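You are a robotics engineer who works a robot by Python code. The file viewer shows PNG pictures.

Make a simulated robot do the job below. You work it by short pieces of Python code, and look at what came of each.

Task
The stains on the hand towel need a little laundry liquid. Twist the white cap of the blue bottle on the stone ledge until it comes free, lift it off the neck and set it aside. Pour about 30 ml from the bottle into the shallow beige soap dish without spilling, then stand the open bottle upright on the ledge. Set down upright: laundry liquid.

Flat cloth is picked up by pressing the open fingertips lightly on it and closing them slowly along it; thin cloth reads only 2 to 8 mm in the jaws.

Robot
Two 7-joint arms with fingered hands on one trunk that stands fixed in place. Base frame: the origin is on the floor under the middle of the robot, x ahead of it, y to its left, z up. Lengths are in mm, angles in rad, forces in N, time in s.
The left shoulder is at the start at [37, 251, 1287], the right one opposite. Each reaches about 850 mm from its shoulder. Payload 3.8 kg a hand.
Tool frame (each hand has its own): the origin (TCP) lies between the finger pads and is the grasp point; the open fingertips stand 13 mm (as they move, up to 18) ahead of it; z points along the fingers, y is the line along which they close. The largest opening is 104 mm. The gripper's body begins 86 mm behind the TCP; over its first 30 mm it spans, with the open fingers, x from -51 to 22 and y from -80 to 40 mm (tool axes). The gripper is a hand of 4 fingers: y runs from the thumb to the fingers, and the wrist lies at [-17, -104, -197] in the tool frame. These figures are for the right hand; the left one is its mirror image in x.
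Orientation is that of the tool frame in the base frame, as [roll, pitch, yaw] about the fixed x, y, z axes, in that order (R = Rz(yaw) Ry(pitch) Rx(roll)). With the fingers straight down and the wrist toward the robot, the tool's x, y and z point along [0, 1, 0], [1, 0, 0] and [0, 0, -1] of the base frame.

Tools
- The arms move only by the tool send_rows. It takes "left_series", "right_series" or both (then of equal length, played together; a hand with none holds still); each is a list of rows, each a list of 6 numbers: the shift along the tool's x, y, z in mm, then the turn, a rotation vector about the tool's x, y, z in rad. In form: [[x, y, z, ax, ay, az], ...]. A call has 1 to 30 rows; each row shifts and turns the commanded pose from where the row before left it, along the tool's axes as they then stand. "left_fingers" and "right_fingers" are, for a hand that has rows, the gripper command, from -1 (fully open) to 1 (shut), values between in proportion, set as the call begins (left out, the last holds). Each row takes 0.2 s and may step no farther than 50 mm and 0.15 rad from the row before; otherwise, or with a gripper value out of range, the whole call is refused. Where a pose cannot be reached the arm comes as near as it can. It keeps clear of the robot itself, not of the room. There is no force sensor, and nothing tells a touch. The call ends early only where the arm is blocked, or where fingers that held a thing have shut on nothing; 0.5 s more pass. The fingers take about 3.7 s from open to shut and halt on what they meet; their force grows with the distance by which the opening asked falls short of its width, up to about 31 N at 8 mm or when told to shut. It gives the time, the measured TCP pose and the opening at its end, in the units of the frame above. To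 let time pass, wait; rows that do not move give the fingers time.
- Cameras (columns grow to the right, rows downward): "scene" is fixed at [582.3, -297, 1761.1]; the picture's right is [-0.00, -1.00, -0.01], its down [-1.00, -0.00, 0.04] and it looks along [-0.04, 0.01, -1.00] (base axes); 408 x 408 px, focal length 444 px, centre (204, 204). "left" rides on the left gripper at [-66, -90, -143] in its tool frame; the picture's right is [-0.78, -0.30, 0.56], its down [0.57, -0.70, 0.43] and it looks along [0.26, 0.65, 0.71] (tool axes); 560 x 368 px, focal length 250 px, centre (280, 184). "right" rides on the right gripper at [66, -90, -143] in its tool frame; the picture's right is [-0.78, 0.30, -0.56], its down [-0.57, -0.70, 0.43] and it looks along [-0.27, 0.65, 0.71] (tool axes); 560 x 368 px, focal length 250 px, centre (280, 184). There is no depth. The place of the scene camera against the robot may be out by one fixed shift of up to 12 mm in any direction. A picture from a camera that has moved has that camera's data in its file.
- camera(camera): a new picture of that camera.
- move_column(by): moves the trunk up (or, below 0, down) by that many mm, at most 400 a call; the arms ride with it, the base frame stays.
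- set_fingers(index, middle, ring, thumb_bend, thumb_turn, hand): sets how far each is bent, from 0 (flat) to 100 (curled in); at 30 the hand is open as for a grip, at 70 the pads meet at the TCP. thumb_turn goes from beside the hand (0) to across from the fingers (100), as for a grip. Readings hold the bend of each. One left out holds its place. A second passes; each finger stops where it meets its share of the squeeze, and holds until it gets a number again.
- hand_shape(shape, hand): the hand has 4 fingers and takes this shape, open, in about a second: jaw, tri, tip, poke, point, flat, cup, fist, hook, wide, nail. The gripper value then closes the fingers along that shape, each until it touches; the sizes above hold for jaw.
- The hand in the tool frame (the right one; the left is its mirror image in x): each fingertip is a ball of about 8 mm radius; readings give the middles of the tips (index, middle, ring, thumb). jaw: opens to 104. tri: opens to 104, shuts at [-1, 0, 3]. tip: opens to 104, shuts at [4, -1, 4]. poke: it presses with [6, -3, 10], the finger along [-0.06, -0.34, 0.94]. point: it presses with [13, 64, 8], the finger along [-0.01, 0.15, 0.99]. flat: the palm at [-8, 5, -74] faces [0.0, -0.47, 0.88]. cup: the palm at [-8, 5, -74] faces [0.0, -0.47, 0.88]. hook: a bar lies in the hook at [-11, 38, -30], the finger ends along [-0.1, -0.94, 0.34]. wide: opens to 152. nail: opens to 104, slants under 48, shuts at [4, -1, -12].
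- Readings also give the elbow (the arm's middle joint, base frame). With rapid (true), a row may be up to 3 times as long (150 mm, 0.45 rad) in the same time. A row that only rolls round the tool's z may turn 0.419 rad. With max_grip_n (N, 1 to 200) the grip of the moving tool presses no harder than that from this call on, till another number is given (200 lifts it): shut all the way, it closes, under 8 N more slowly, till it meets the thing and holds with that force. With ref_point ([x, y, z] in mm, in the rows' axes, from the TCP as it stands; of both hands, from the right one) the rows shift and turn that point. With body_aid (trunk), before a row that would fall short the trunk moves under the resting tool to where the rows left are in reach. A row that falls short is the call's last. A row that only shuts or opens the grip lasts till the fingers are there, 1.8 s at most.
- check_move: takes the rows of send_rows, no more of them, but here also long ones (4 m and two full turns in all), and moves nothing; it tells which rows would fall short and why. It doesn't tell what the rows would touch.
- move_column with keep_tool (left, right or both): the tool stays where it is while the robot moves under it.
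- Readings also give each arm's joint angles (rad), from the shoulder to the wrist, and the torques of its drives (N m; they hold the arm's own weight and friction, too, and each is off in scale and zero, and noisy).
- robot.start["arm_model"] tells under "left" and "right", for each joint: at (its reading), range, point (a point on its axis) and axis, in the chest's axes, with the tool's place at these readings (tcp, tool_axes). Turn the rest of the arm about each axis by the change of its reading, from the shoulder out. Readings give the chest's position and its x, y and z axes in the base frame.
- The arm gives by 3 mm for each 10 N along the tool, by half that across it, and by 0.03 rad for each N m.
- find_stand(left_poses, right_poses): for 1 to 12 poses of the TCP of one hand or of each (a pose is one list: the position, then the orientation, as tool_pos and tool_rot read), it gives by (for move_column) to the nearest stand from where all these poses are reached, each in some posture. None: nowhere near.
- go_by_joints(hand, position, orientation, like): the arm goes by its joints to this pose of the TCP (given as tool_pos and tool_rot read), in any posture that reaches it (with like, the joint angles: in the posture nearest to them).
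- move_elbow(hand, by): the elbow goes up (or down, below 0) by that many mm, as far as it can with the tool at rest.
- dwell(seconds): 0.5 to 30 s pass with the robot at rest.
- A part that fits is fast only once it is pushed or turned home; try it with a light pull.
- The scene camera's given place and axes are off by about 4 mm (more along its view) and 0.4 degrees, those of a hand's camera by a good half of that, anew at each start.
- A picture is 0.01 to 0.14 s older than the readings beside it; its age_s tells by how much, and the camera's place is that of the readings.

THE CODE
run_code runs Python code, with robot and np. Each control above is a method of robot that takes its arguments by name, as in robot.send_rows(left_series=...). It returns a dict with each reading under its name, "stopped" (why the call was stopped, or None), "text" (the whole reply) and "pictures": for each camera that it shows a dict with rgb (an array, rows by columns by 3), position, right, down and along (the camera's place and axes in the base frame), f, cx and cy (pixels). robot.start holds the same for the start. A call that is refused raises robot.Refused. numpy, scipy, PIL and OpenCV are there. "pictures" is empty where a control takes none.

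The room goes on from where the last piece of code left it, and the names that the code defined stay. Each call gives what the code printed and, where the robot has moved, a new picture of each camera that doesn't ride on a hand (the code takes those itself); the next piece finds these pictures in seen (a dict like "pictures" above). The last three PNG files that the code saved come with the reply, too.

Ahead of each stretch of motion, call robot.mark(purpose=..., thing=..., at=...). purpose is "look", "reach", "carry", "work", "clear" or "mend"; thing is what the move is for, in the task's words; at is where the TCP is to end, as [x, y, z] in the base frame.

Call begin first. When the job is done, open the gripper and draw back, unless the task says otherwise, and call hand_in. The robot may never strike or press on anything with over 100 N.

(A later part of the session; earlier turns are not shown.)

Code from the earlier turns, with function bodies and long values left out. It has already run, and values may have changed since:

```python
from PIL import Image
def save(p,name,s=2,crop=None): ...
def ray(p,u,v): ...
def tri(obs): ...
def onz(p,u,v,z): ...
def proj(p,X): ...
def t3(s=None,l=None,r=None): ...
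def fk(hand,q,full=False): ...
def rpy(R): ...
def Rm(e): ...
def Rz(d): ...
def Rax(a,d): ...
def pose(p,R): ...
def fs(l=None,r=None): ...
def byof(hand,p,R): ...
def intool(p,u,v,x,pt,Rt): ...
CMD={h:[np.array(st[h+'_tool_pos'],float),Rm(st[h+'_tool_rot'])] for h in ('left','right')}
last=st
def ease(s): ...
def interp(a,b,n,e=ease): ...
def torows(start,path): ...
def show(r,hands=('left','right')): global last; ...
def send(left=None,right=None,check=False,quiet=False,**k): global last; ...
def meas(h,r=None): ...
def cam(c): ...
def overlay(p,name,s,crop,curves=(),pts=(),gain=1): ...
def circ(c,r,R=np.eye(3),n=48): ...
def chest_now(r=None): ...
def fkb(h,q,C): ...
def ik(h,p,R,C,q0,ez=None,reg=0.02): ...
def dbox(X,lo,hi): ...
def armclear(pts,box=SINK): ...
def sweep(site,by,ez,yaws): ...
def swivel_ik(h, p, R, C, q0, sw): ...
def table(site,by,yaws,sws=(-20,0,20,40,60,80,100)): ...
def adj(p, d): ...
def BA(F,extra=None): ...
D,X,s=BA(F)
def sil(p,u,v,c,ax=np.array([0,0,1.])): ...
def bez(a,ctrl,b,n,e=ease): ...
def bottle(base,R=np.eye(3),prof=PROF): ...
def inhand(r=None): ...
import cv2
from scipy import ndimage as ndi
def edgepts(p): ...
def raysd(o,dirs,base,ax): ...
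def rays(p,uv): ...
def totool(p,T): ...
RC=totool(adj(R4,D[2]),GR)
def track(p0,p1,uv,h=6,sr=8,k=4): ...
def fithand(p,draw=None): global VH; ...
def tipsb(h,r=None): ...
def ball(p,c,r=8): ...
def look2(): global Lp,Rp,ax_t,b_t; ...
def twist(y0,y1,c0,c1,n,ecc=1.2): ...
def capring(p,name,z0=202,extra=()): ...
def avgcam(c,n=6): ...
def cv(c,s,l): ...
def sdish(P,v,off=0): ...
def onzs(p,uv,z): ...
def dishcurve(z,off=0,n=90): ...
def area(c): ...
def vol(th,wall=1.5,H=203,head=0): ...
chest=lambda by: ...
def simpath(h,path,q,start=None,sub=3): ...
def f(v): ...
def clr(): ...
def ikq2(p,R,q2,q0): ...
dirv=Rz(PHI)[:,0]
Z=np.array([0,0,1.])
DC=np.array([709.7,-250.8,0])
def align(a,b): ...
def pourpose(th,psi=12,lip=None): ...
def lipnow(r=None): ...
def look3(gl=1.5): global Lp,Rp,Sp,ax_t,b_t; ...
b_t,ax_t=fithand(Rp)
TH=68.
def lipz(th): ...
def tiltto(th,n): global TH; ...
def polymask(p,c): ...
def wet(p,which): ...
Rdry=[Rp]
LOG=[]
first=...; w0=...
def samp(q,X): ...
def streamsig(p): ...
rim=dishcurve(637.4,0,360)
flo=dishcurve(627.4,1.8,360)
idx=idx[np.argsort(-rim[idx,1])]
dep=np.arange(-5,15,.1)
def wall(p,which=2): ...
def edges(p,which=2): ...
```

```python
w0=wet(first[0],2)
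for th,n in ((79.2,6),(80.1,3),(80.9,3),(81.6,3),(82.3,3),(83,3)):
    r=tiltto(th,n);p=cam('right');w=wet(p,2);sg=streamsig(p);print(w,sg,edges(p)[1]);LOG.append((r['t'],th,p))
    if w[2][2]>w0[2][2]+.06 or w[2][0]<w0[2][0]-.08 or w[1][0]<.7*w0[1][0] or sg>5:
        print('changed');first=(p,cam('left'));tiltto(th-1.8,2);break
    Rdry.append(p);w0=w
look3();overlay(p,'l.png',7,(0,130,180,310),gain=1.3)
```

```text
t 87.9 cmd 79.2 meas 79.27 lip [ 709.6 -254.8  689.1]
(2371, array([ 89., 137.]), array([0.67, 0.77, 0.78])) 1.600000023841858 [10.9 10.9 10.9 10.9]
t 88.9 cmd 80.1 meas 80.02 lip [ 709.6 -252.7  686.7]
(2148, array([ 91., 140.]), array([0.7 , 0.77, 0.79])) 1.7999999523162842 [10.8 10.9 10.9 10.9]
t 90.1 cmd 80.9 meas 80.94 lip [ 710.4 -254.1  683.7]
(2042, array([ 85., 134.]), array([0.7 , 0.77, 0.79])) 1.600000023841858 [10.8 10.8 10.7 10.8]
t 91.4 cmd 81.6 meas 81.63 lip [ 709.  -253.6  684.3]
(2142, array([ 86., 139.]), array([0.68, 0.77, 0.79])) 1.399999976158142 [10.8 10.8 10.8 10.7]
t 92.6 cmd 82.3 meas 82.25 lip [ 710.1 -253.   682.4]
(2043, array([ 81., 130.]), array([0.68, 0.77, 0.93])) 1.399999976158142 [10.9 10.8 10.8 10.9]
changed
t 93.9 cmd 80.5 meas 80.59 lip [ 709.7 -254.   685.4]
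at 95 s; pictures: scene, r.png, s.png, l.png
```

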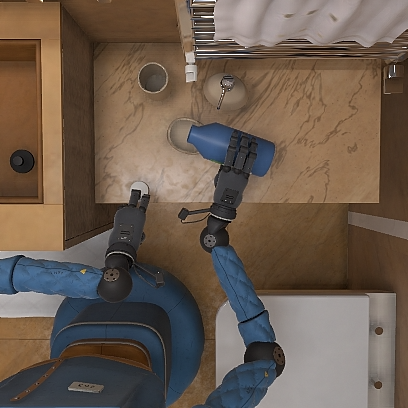

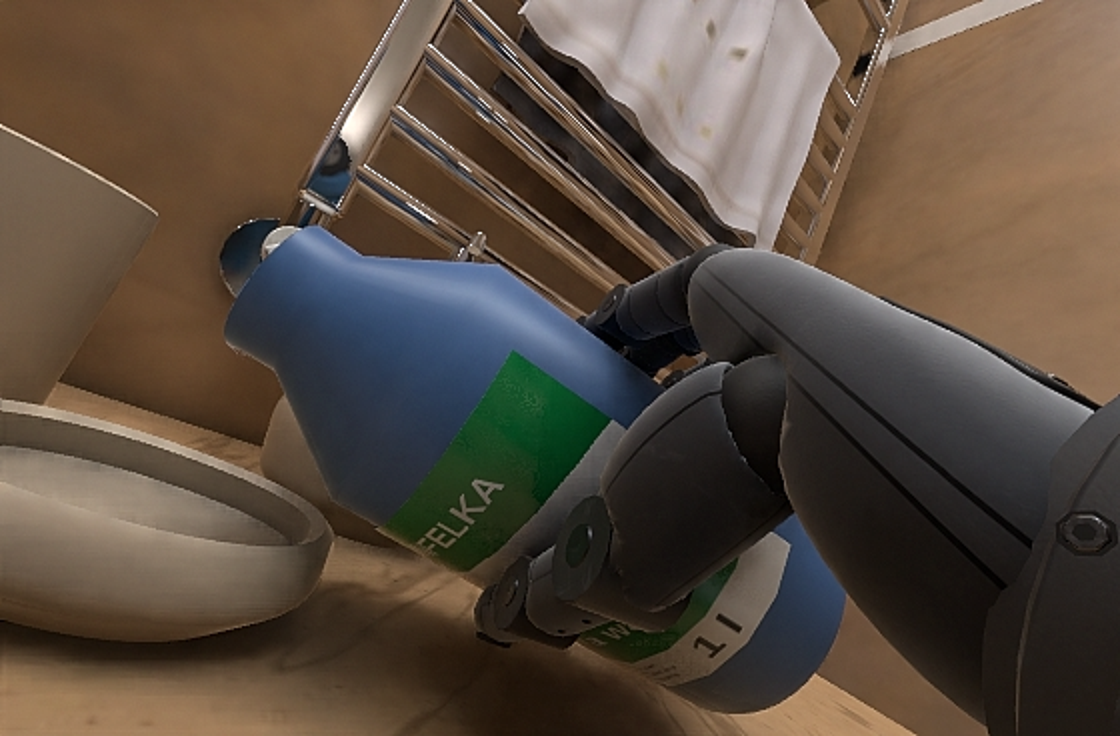

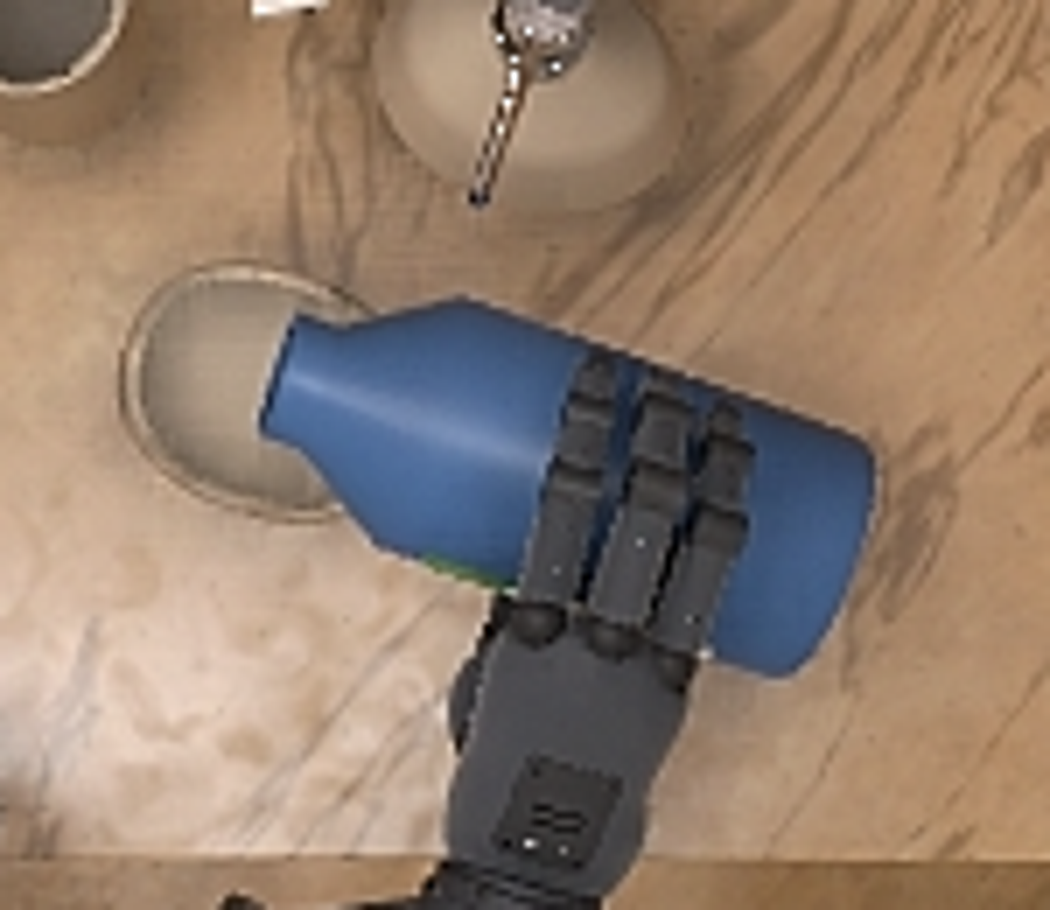

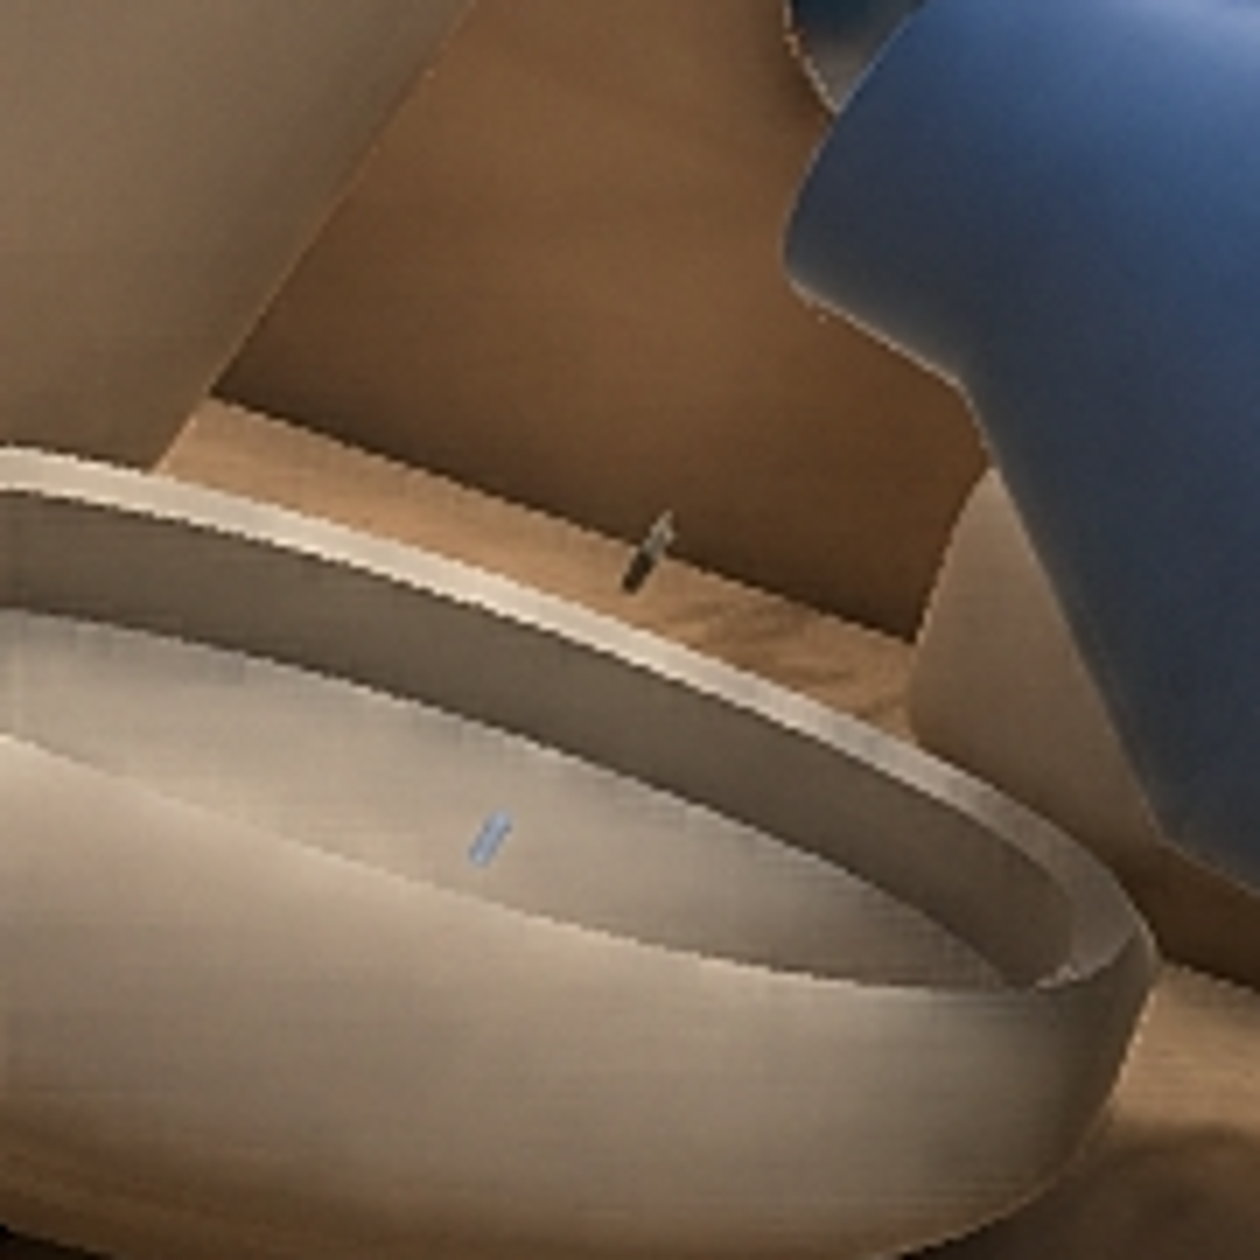

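```python
for t,th,p in LOG[1:]+[(95,80.5,Rp)]:
    b,a=fithand(p);q=adj(p,D[2]);A=np.stack([q['right'],q['down'],q['along']],1)@np.stack([RC['right'],RC['down'],RC['along']]);print(t,th,np.degrees(np.arccos((A@a)[2])).round(2))
ims=[np.clip(p['rgb'][160:280,40:150]*1.4,0,255).astype(np.uint8) for p in [l[2] for l in LOG[-4:]]+[Rp,cam('right')]]
Image.fromarray(np.vstack([np.hstack(ims[:3]),np.hstack(ims[3:])])).resize((1320,960),Image.BICUBIC).save('a.png')
overlay(first[1],'b.png',10,(275,35,385,135),gain=1.5);overlay(cam('left'),'c.png',10,(275,35,385,135),gain=1.5)
```

```text
in hand base [-96.1  -0.9  -3.2] axis deg (y,z) [0.99 1.89] spin -0.9 top [124.8   3.    4. ] n 125 5 rms 0.23
87.9 79.2 79.14
in hand base [-96.2  -1.4  -4.1] axis deg (y,z) [0.92 2.44] spin -0.6 top [124.6   2.1   5.3] n 120 5 rms 0.25
88.9 80.1 80.26
in hand base [-96.4  -1.3  -4. ] axis deg (y,z) [1.02 2.51] spin -0.9 top [124.4   2.6   5.7] n 143 5 rms 0.23
90.1 80.9 81.15
in hand base [-96.3  -1.4  -4. ] axis deg (y,z) [1.   2.49] spin -0.8 top [124.4   2.4   5.6] n 143 5 rms 0.26
91.4 81.6 81.89
in hand base [-96.3  -1.4  -4.1] axis deg (y,z) [0.99 2.52] spin -0.8 top [124.4   2.5   5.7] n 142 5 rms 0.25
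92.6 82.3 82.51
in hand base [-96.4  -1.5  -4. ] axis deg (y,z) [1.04 2.49] spin -0.8 top [124.4   2.5   5.6] n 141 5 rms 0.24
95 80.5 80.75
at 96 s; pictures: a.png, b.png, c.png
```

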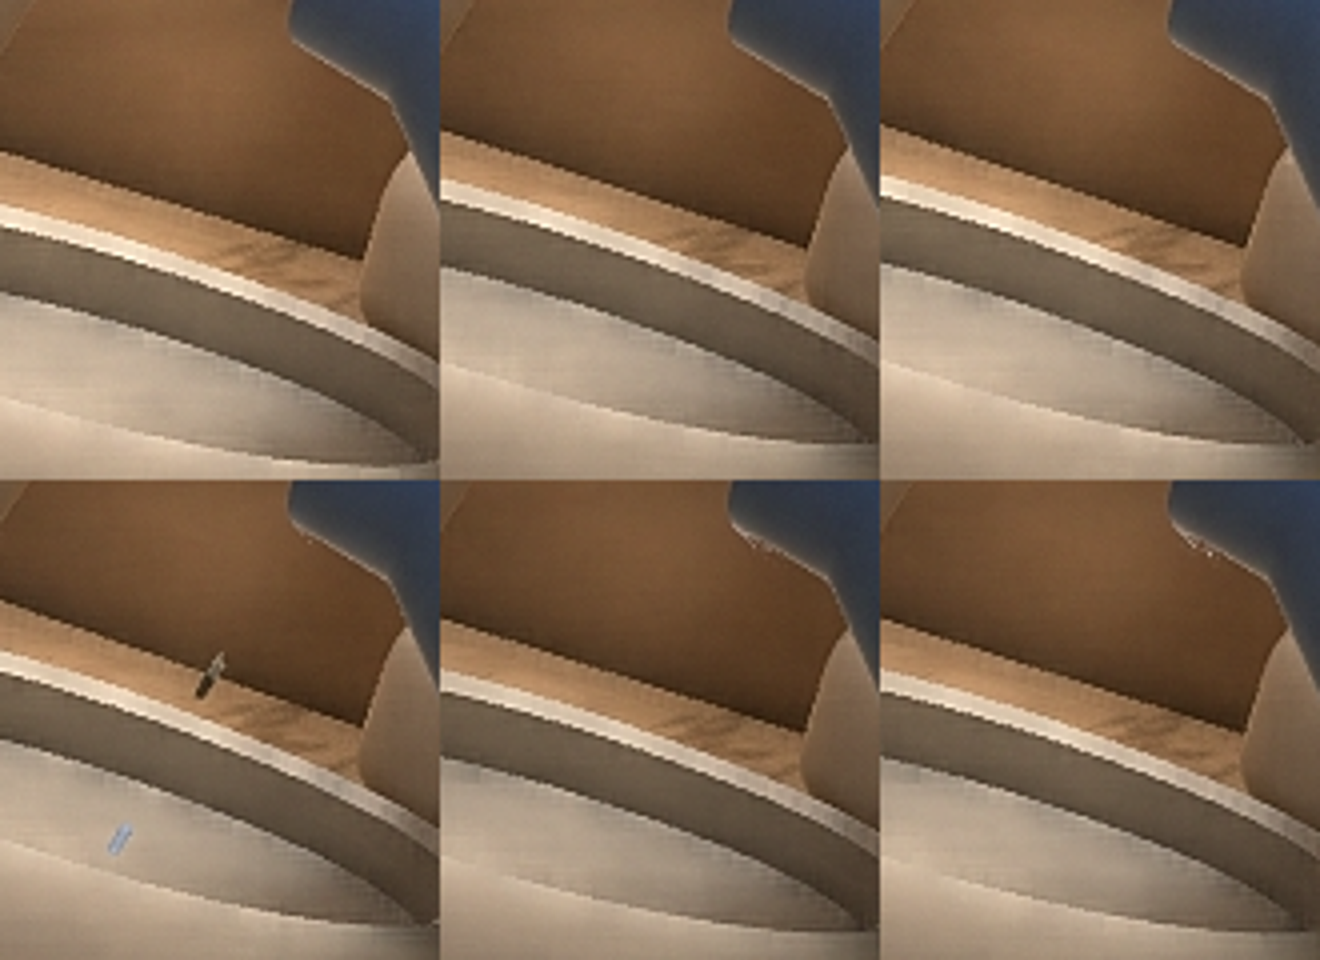

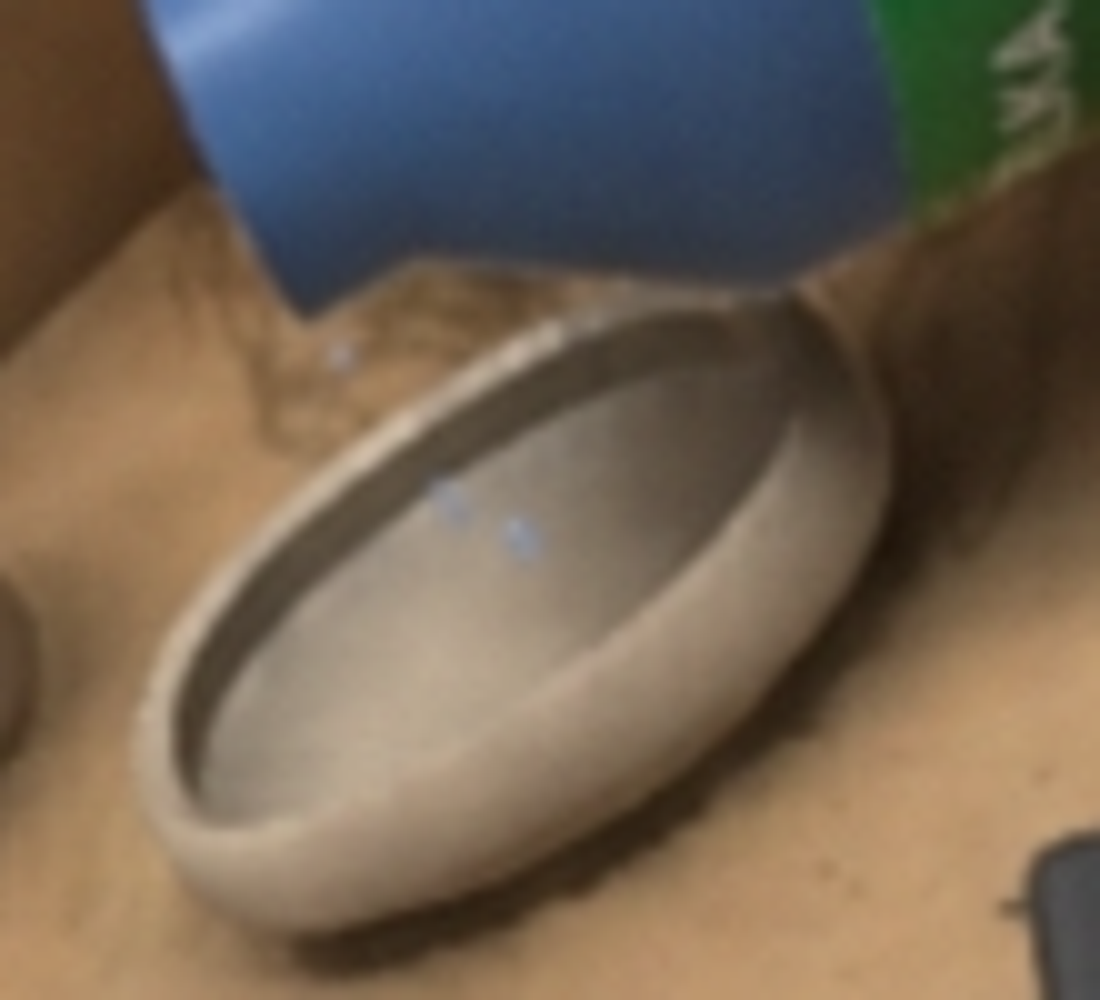

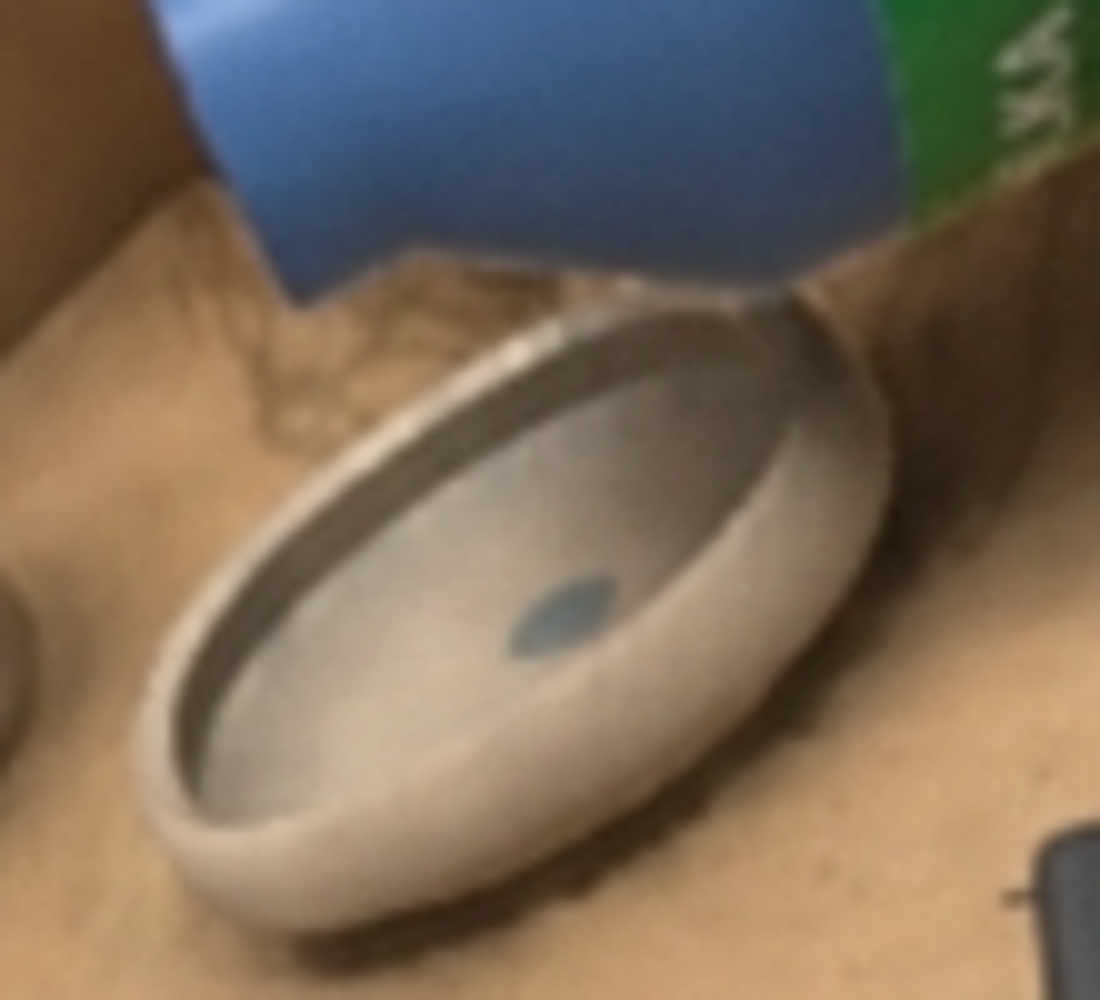

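```python
print(onz(adj(Lp,D[1]),331.5,96.7,628.5))
SEQ=[]
def snap():
    a=robot.camera(camera='right');b=robot.camera(camera='left');SEQ.append((a.get('taken'),last['t'],a['pictures']['right'],b['pictures']['left']));return a
def sheet(items,name='a.png'):
    rows=[]
    for _,_,p,l in items:
        a=cv2.resize(np.clip(p['rgb'][160:290,0:170]*1.35,0,255).astype(np.uint8),None,fx=4,fy=4,interpolation=cv2.INTER_CUBIC)
        b=cv2.resize(np.clip(l['rgb'][50:130,280:375]*1.5,0,255).astype(np.uint8),(618,520),interpolation=cv2.INTER_CUBIC);rows.append(np.hstack([a,b]))
    Image.fromarray(np.vstack(rows)).save(name)
r=tiltto(83.2,5);a=snap();print(a['text'])
for i in range(2):
    last=robot.dwell(seconds=0.8);snap();print(last['t'],lipnow()[1])
sheet(SEQ)
```

```text
[ 698.5 -256.3  628.5]
t 97.8 cmd 83.2 meas 83.28 lip [ 708.5 -254.4  682.1]
taken
99.2 83.2838851696344
100.5 83.2838851696344
at 101 s; pictures: scene, a.png
```

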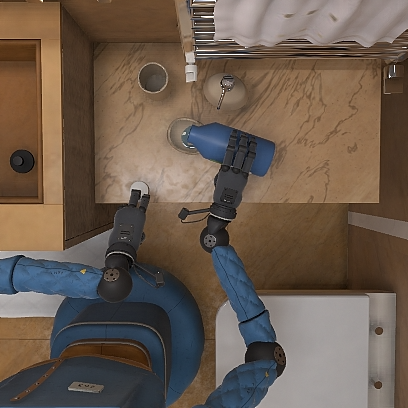

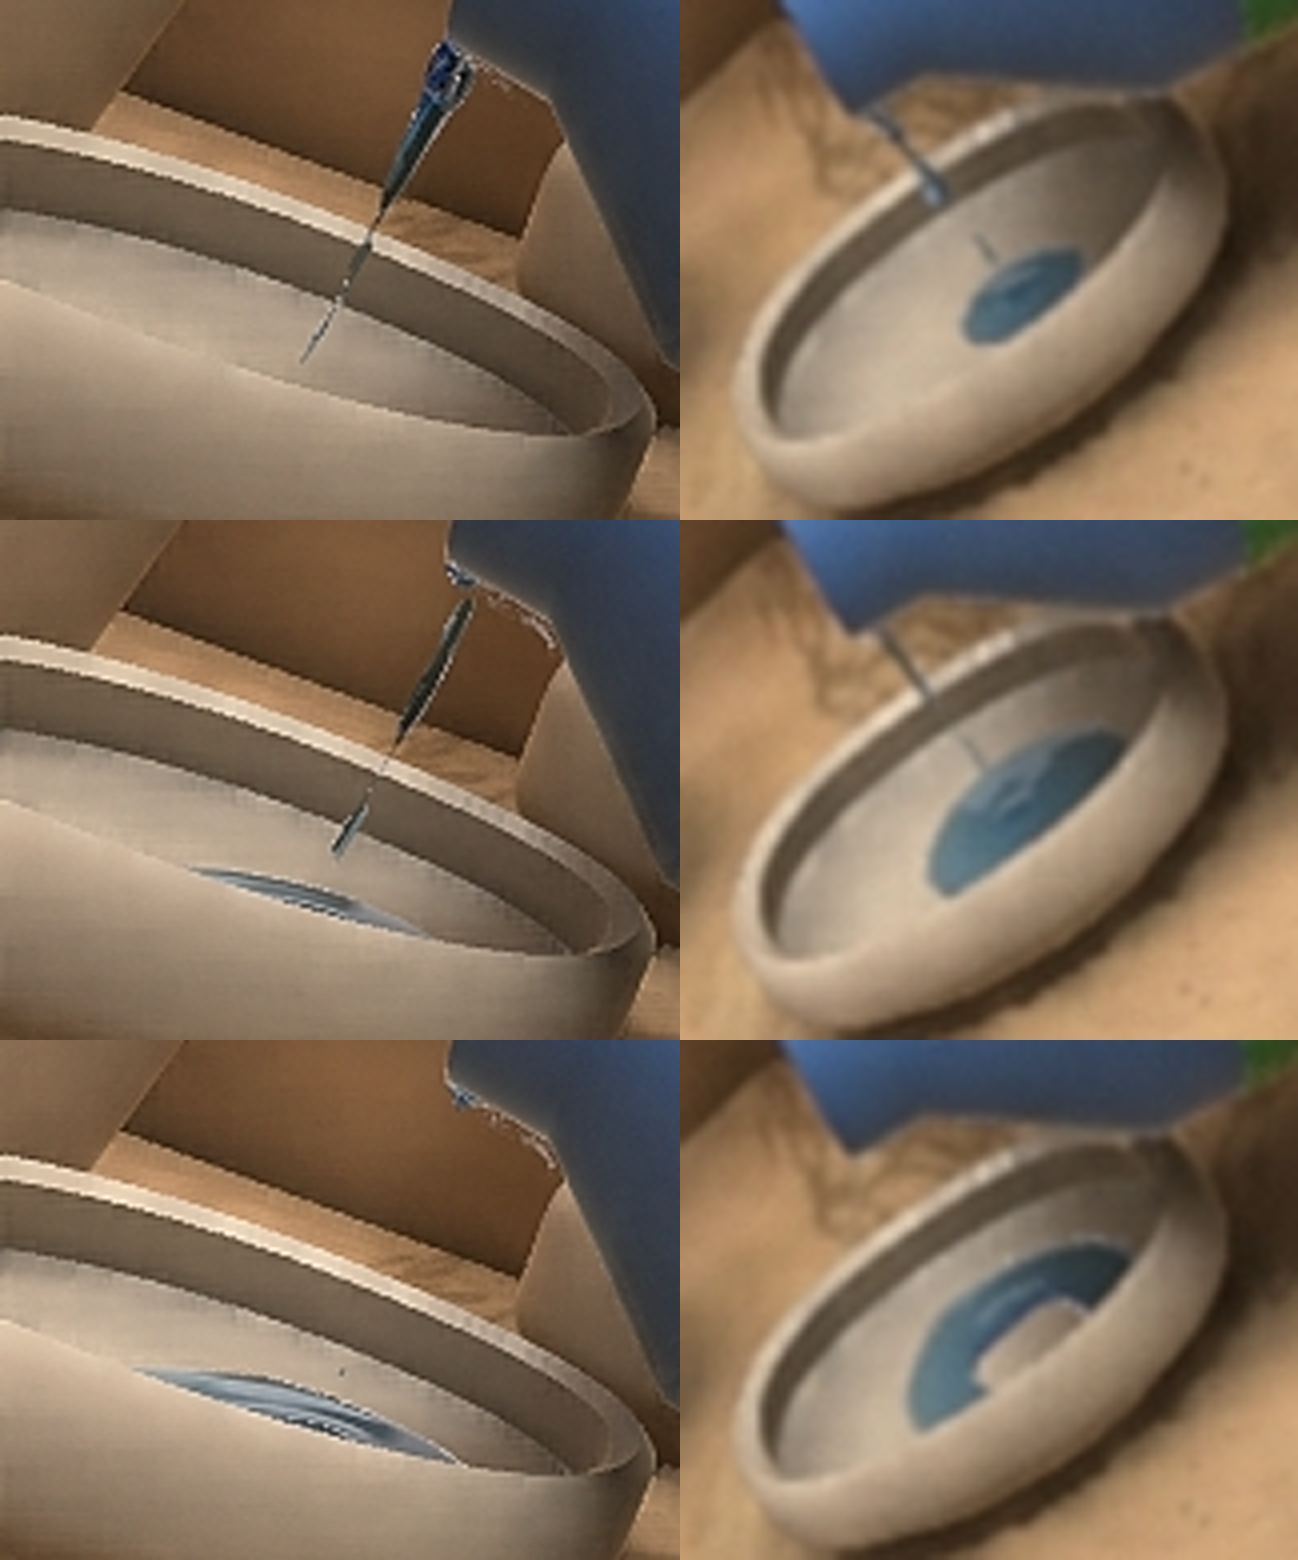

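```python
snap();Sp=cam('scene');p=SEQ[-1][2];l=SEQ[-1][3]
overlay(p,'a.png',7,(0,150,200,300),gain=1.4);overlay(l,'b.png',10,(275,35,385,135),gain=1.5);overlay(Sp,'c.png',16,(160,110,216,162),gain=1.3)
```

```text
at 101 s; pictures: a.png, b.png, c.png
```

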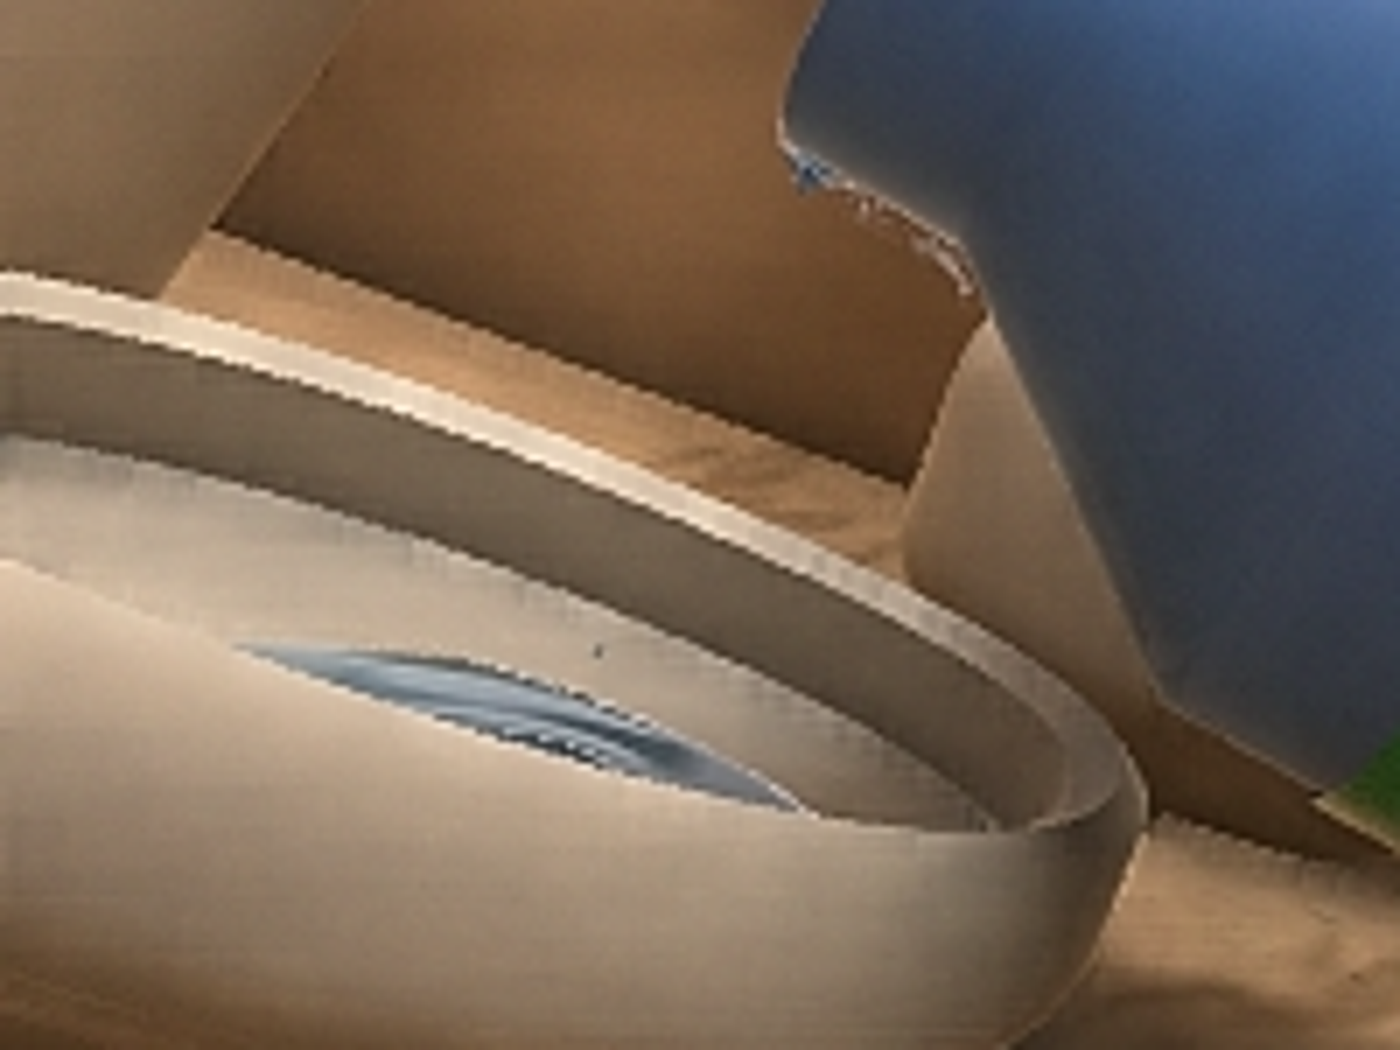

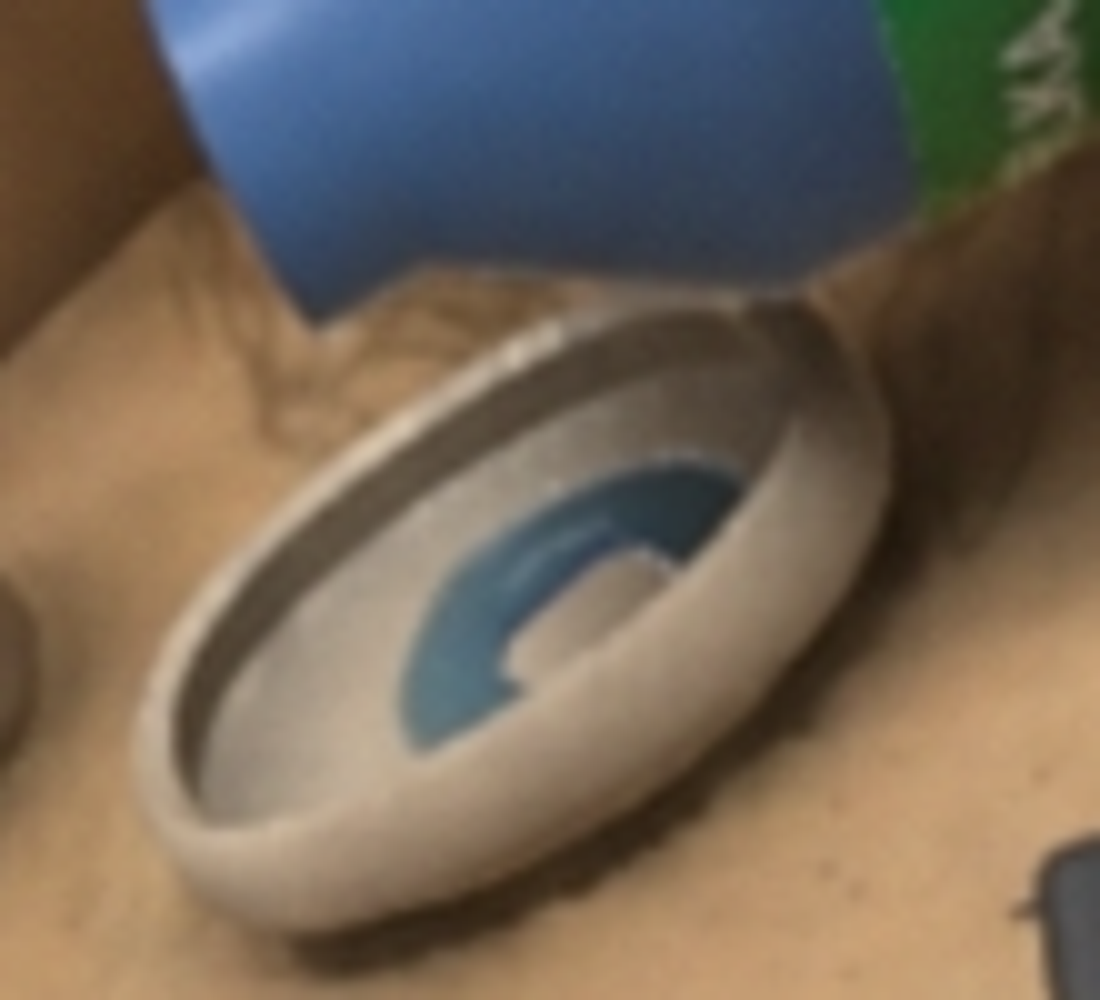

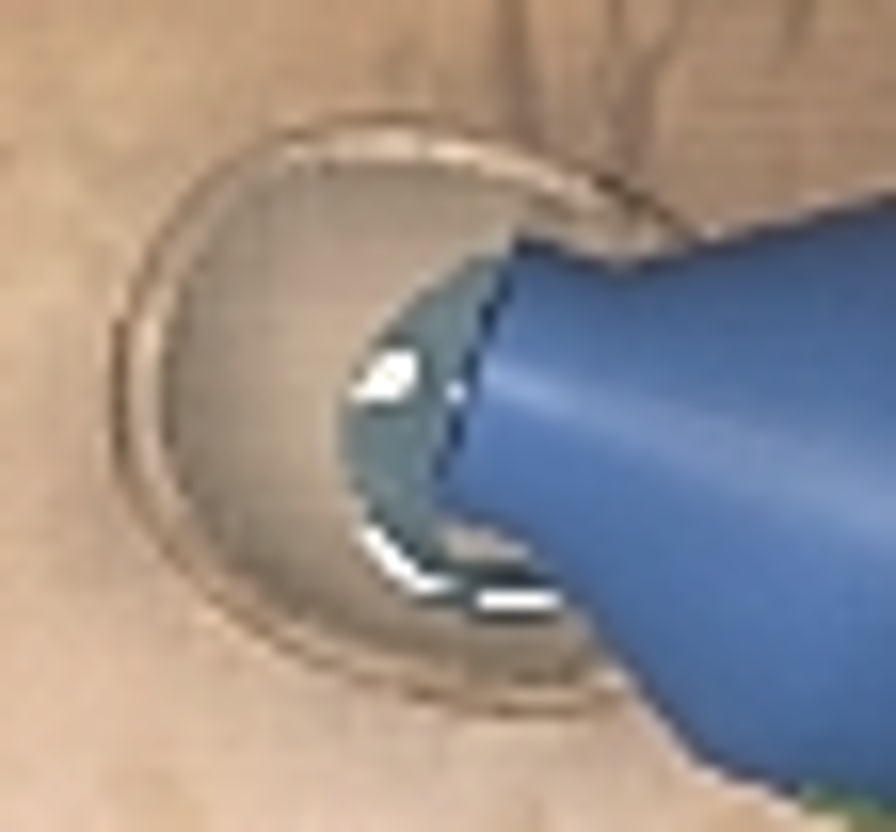

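```python
OFF=12
def tiltto(th,n,e=ease):
    global TH
    r=send(right=interp(CMD['right'],pourpose(th,lip=DC+OFF*dirv+Z*lipz(th)),n,e),quiet=True);TH=th
    l,a=lipnow();print('t',r['t'],'cmd',th,'meas',round(a,2),'lip',l.round(1));return r
n0=len(SEQ)
r=tiltto(83.7,8,e=lambda s:s*s*(3-2*s));snap()
for i in range(1):
    last=robot.dwell(seconds=0.6);snap();print(last['t'],lipnow()[1])
sheet(SEQ[n0:])
```

```text
t 102.5 cmd 83.7 meas 83.57 lip [ 714.4 -238.4  682.3]
103.7 83.57013140177122
at 104 s; pictures: scene, a.png
```

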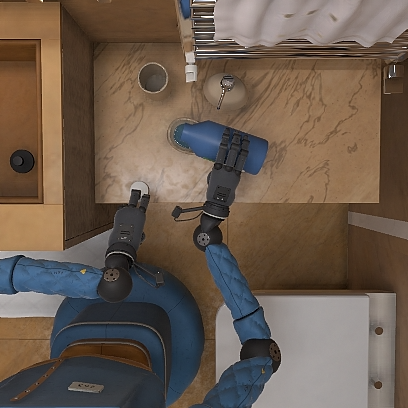

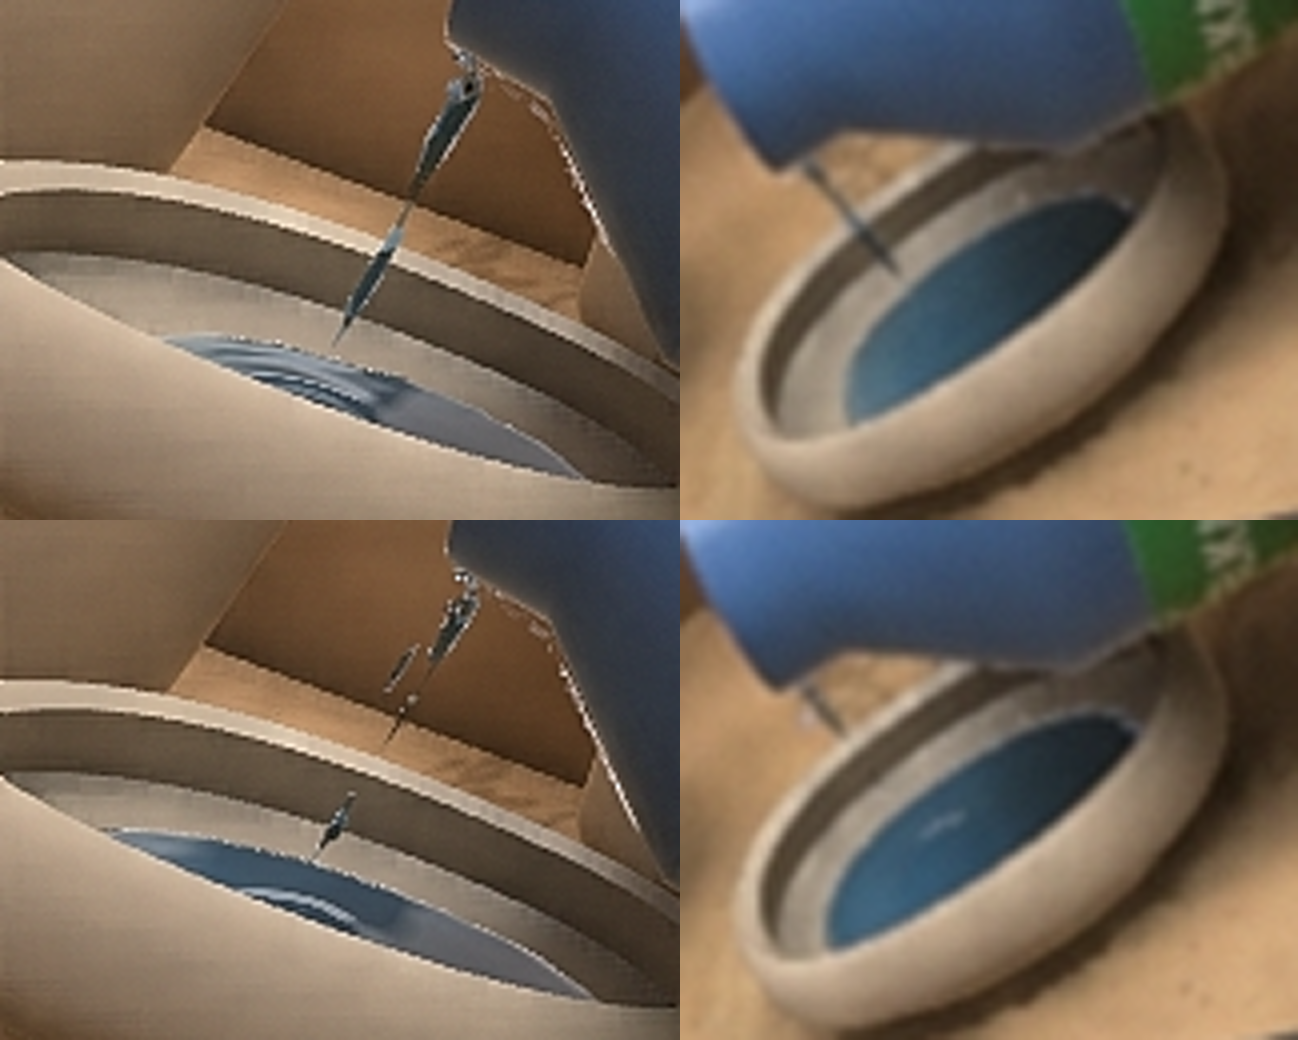

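```python
S_b=seen['scene'];S_a=Sp
overlay(S_b,'c.png',16,(160,110,216,162),gain=1.3);overlay(SEQ[-1][2],'a.png',8,(0,180,200,300),gain=1.5);overlay(SEQ[-1][3],'b.png',12,(280,50,380,135),gain=1.6)
```

```text
at 104 s; pictures: c.png, a.png, b.png
```

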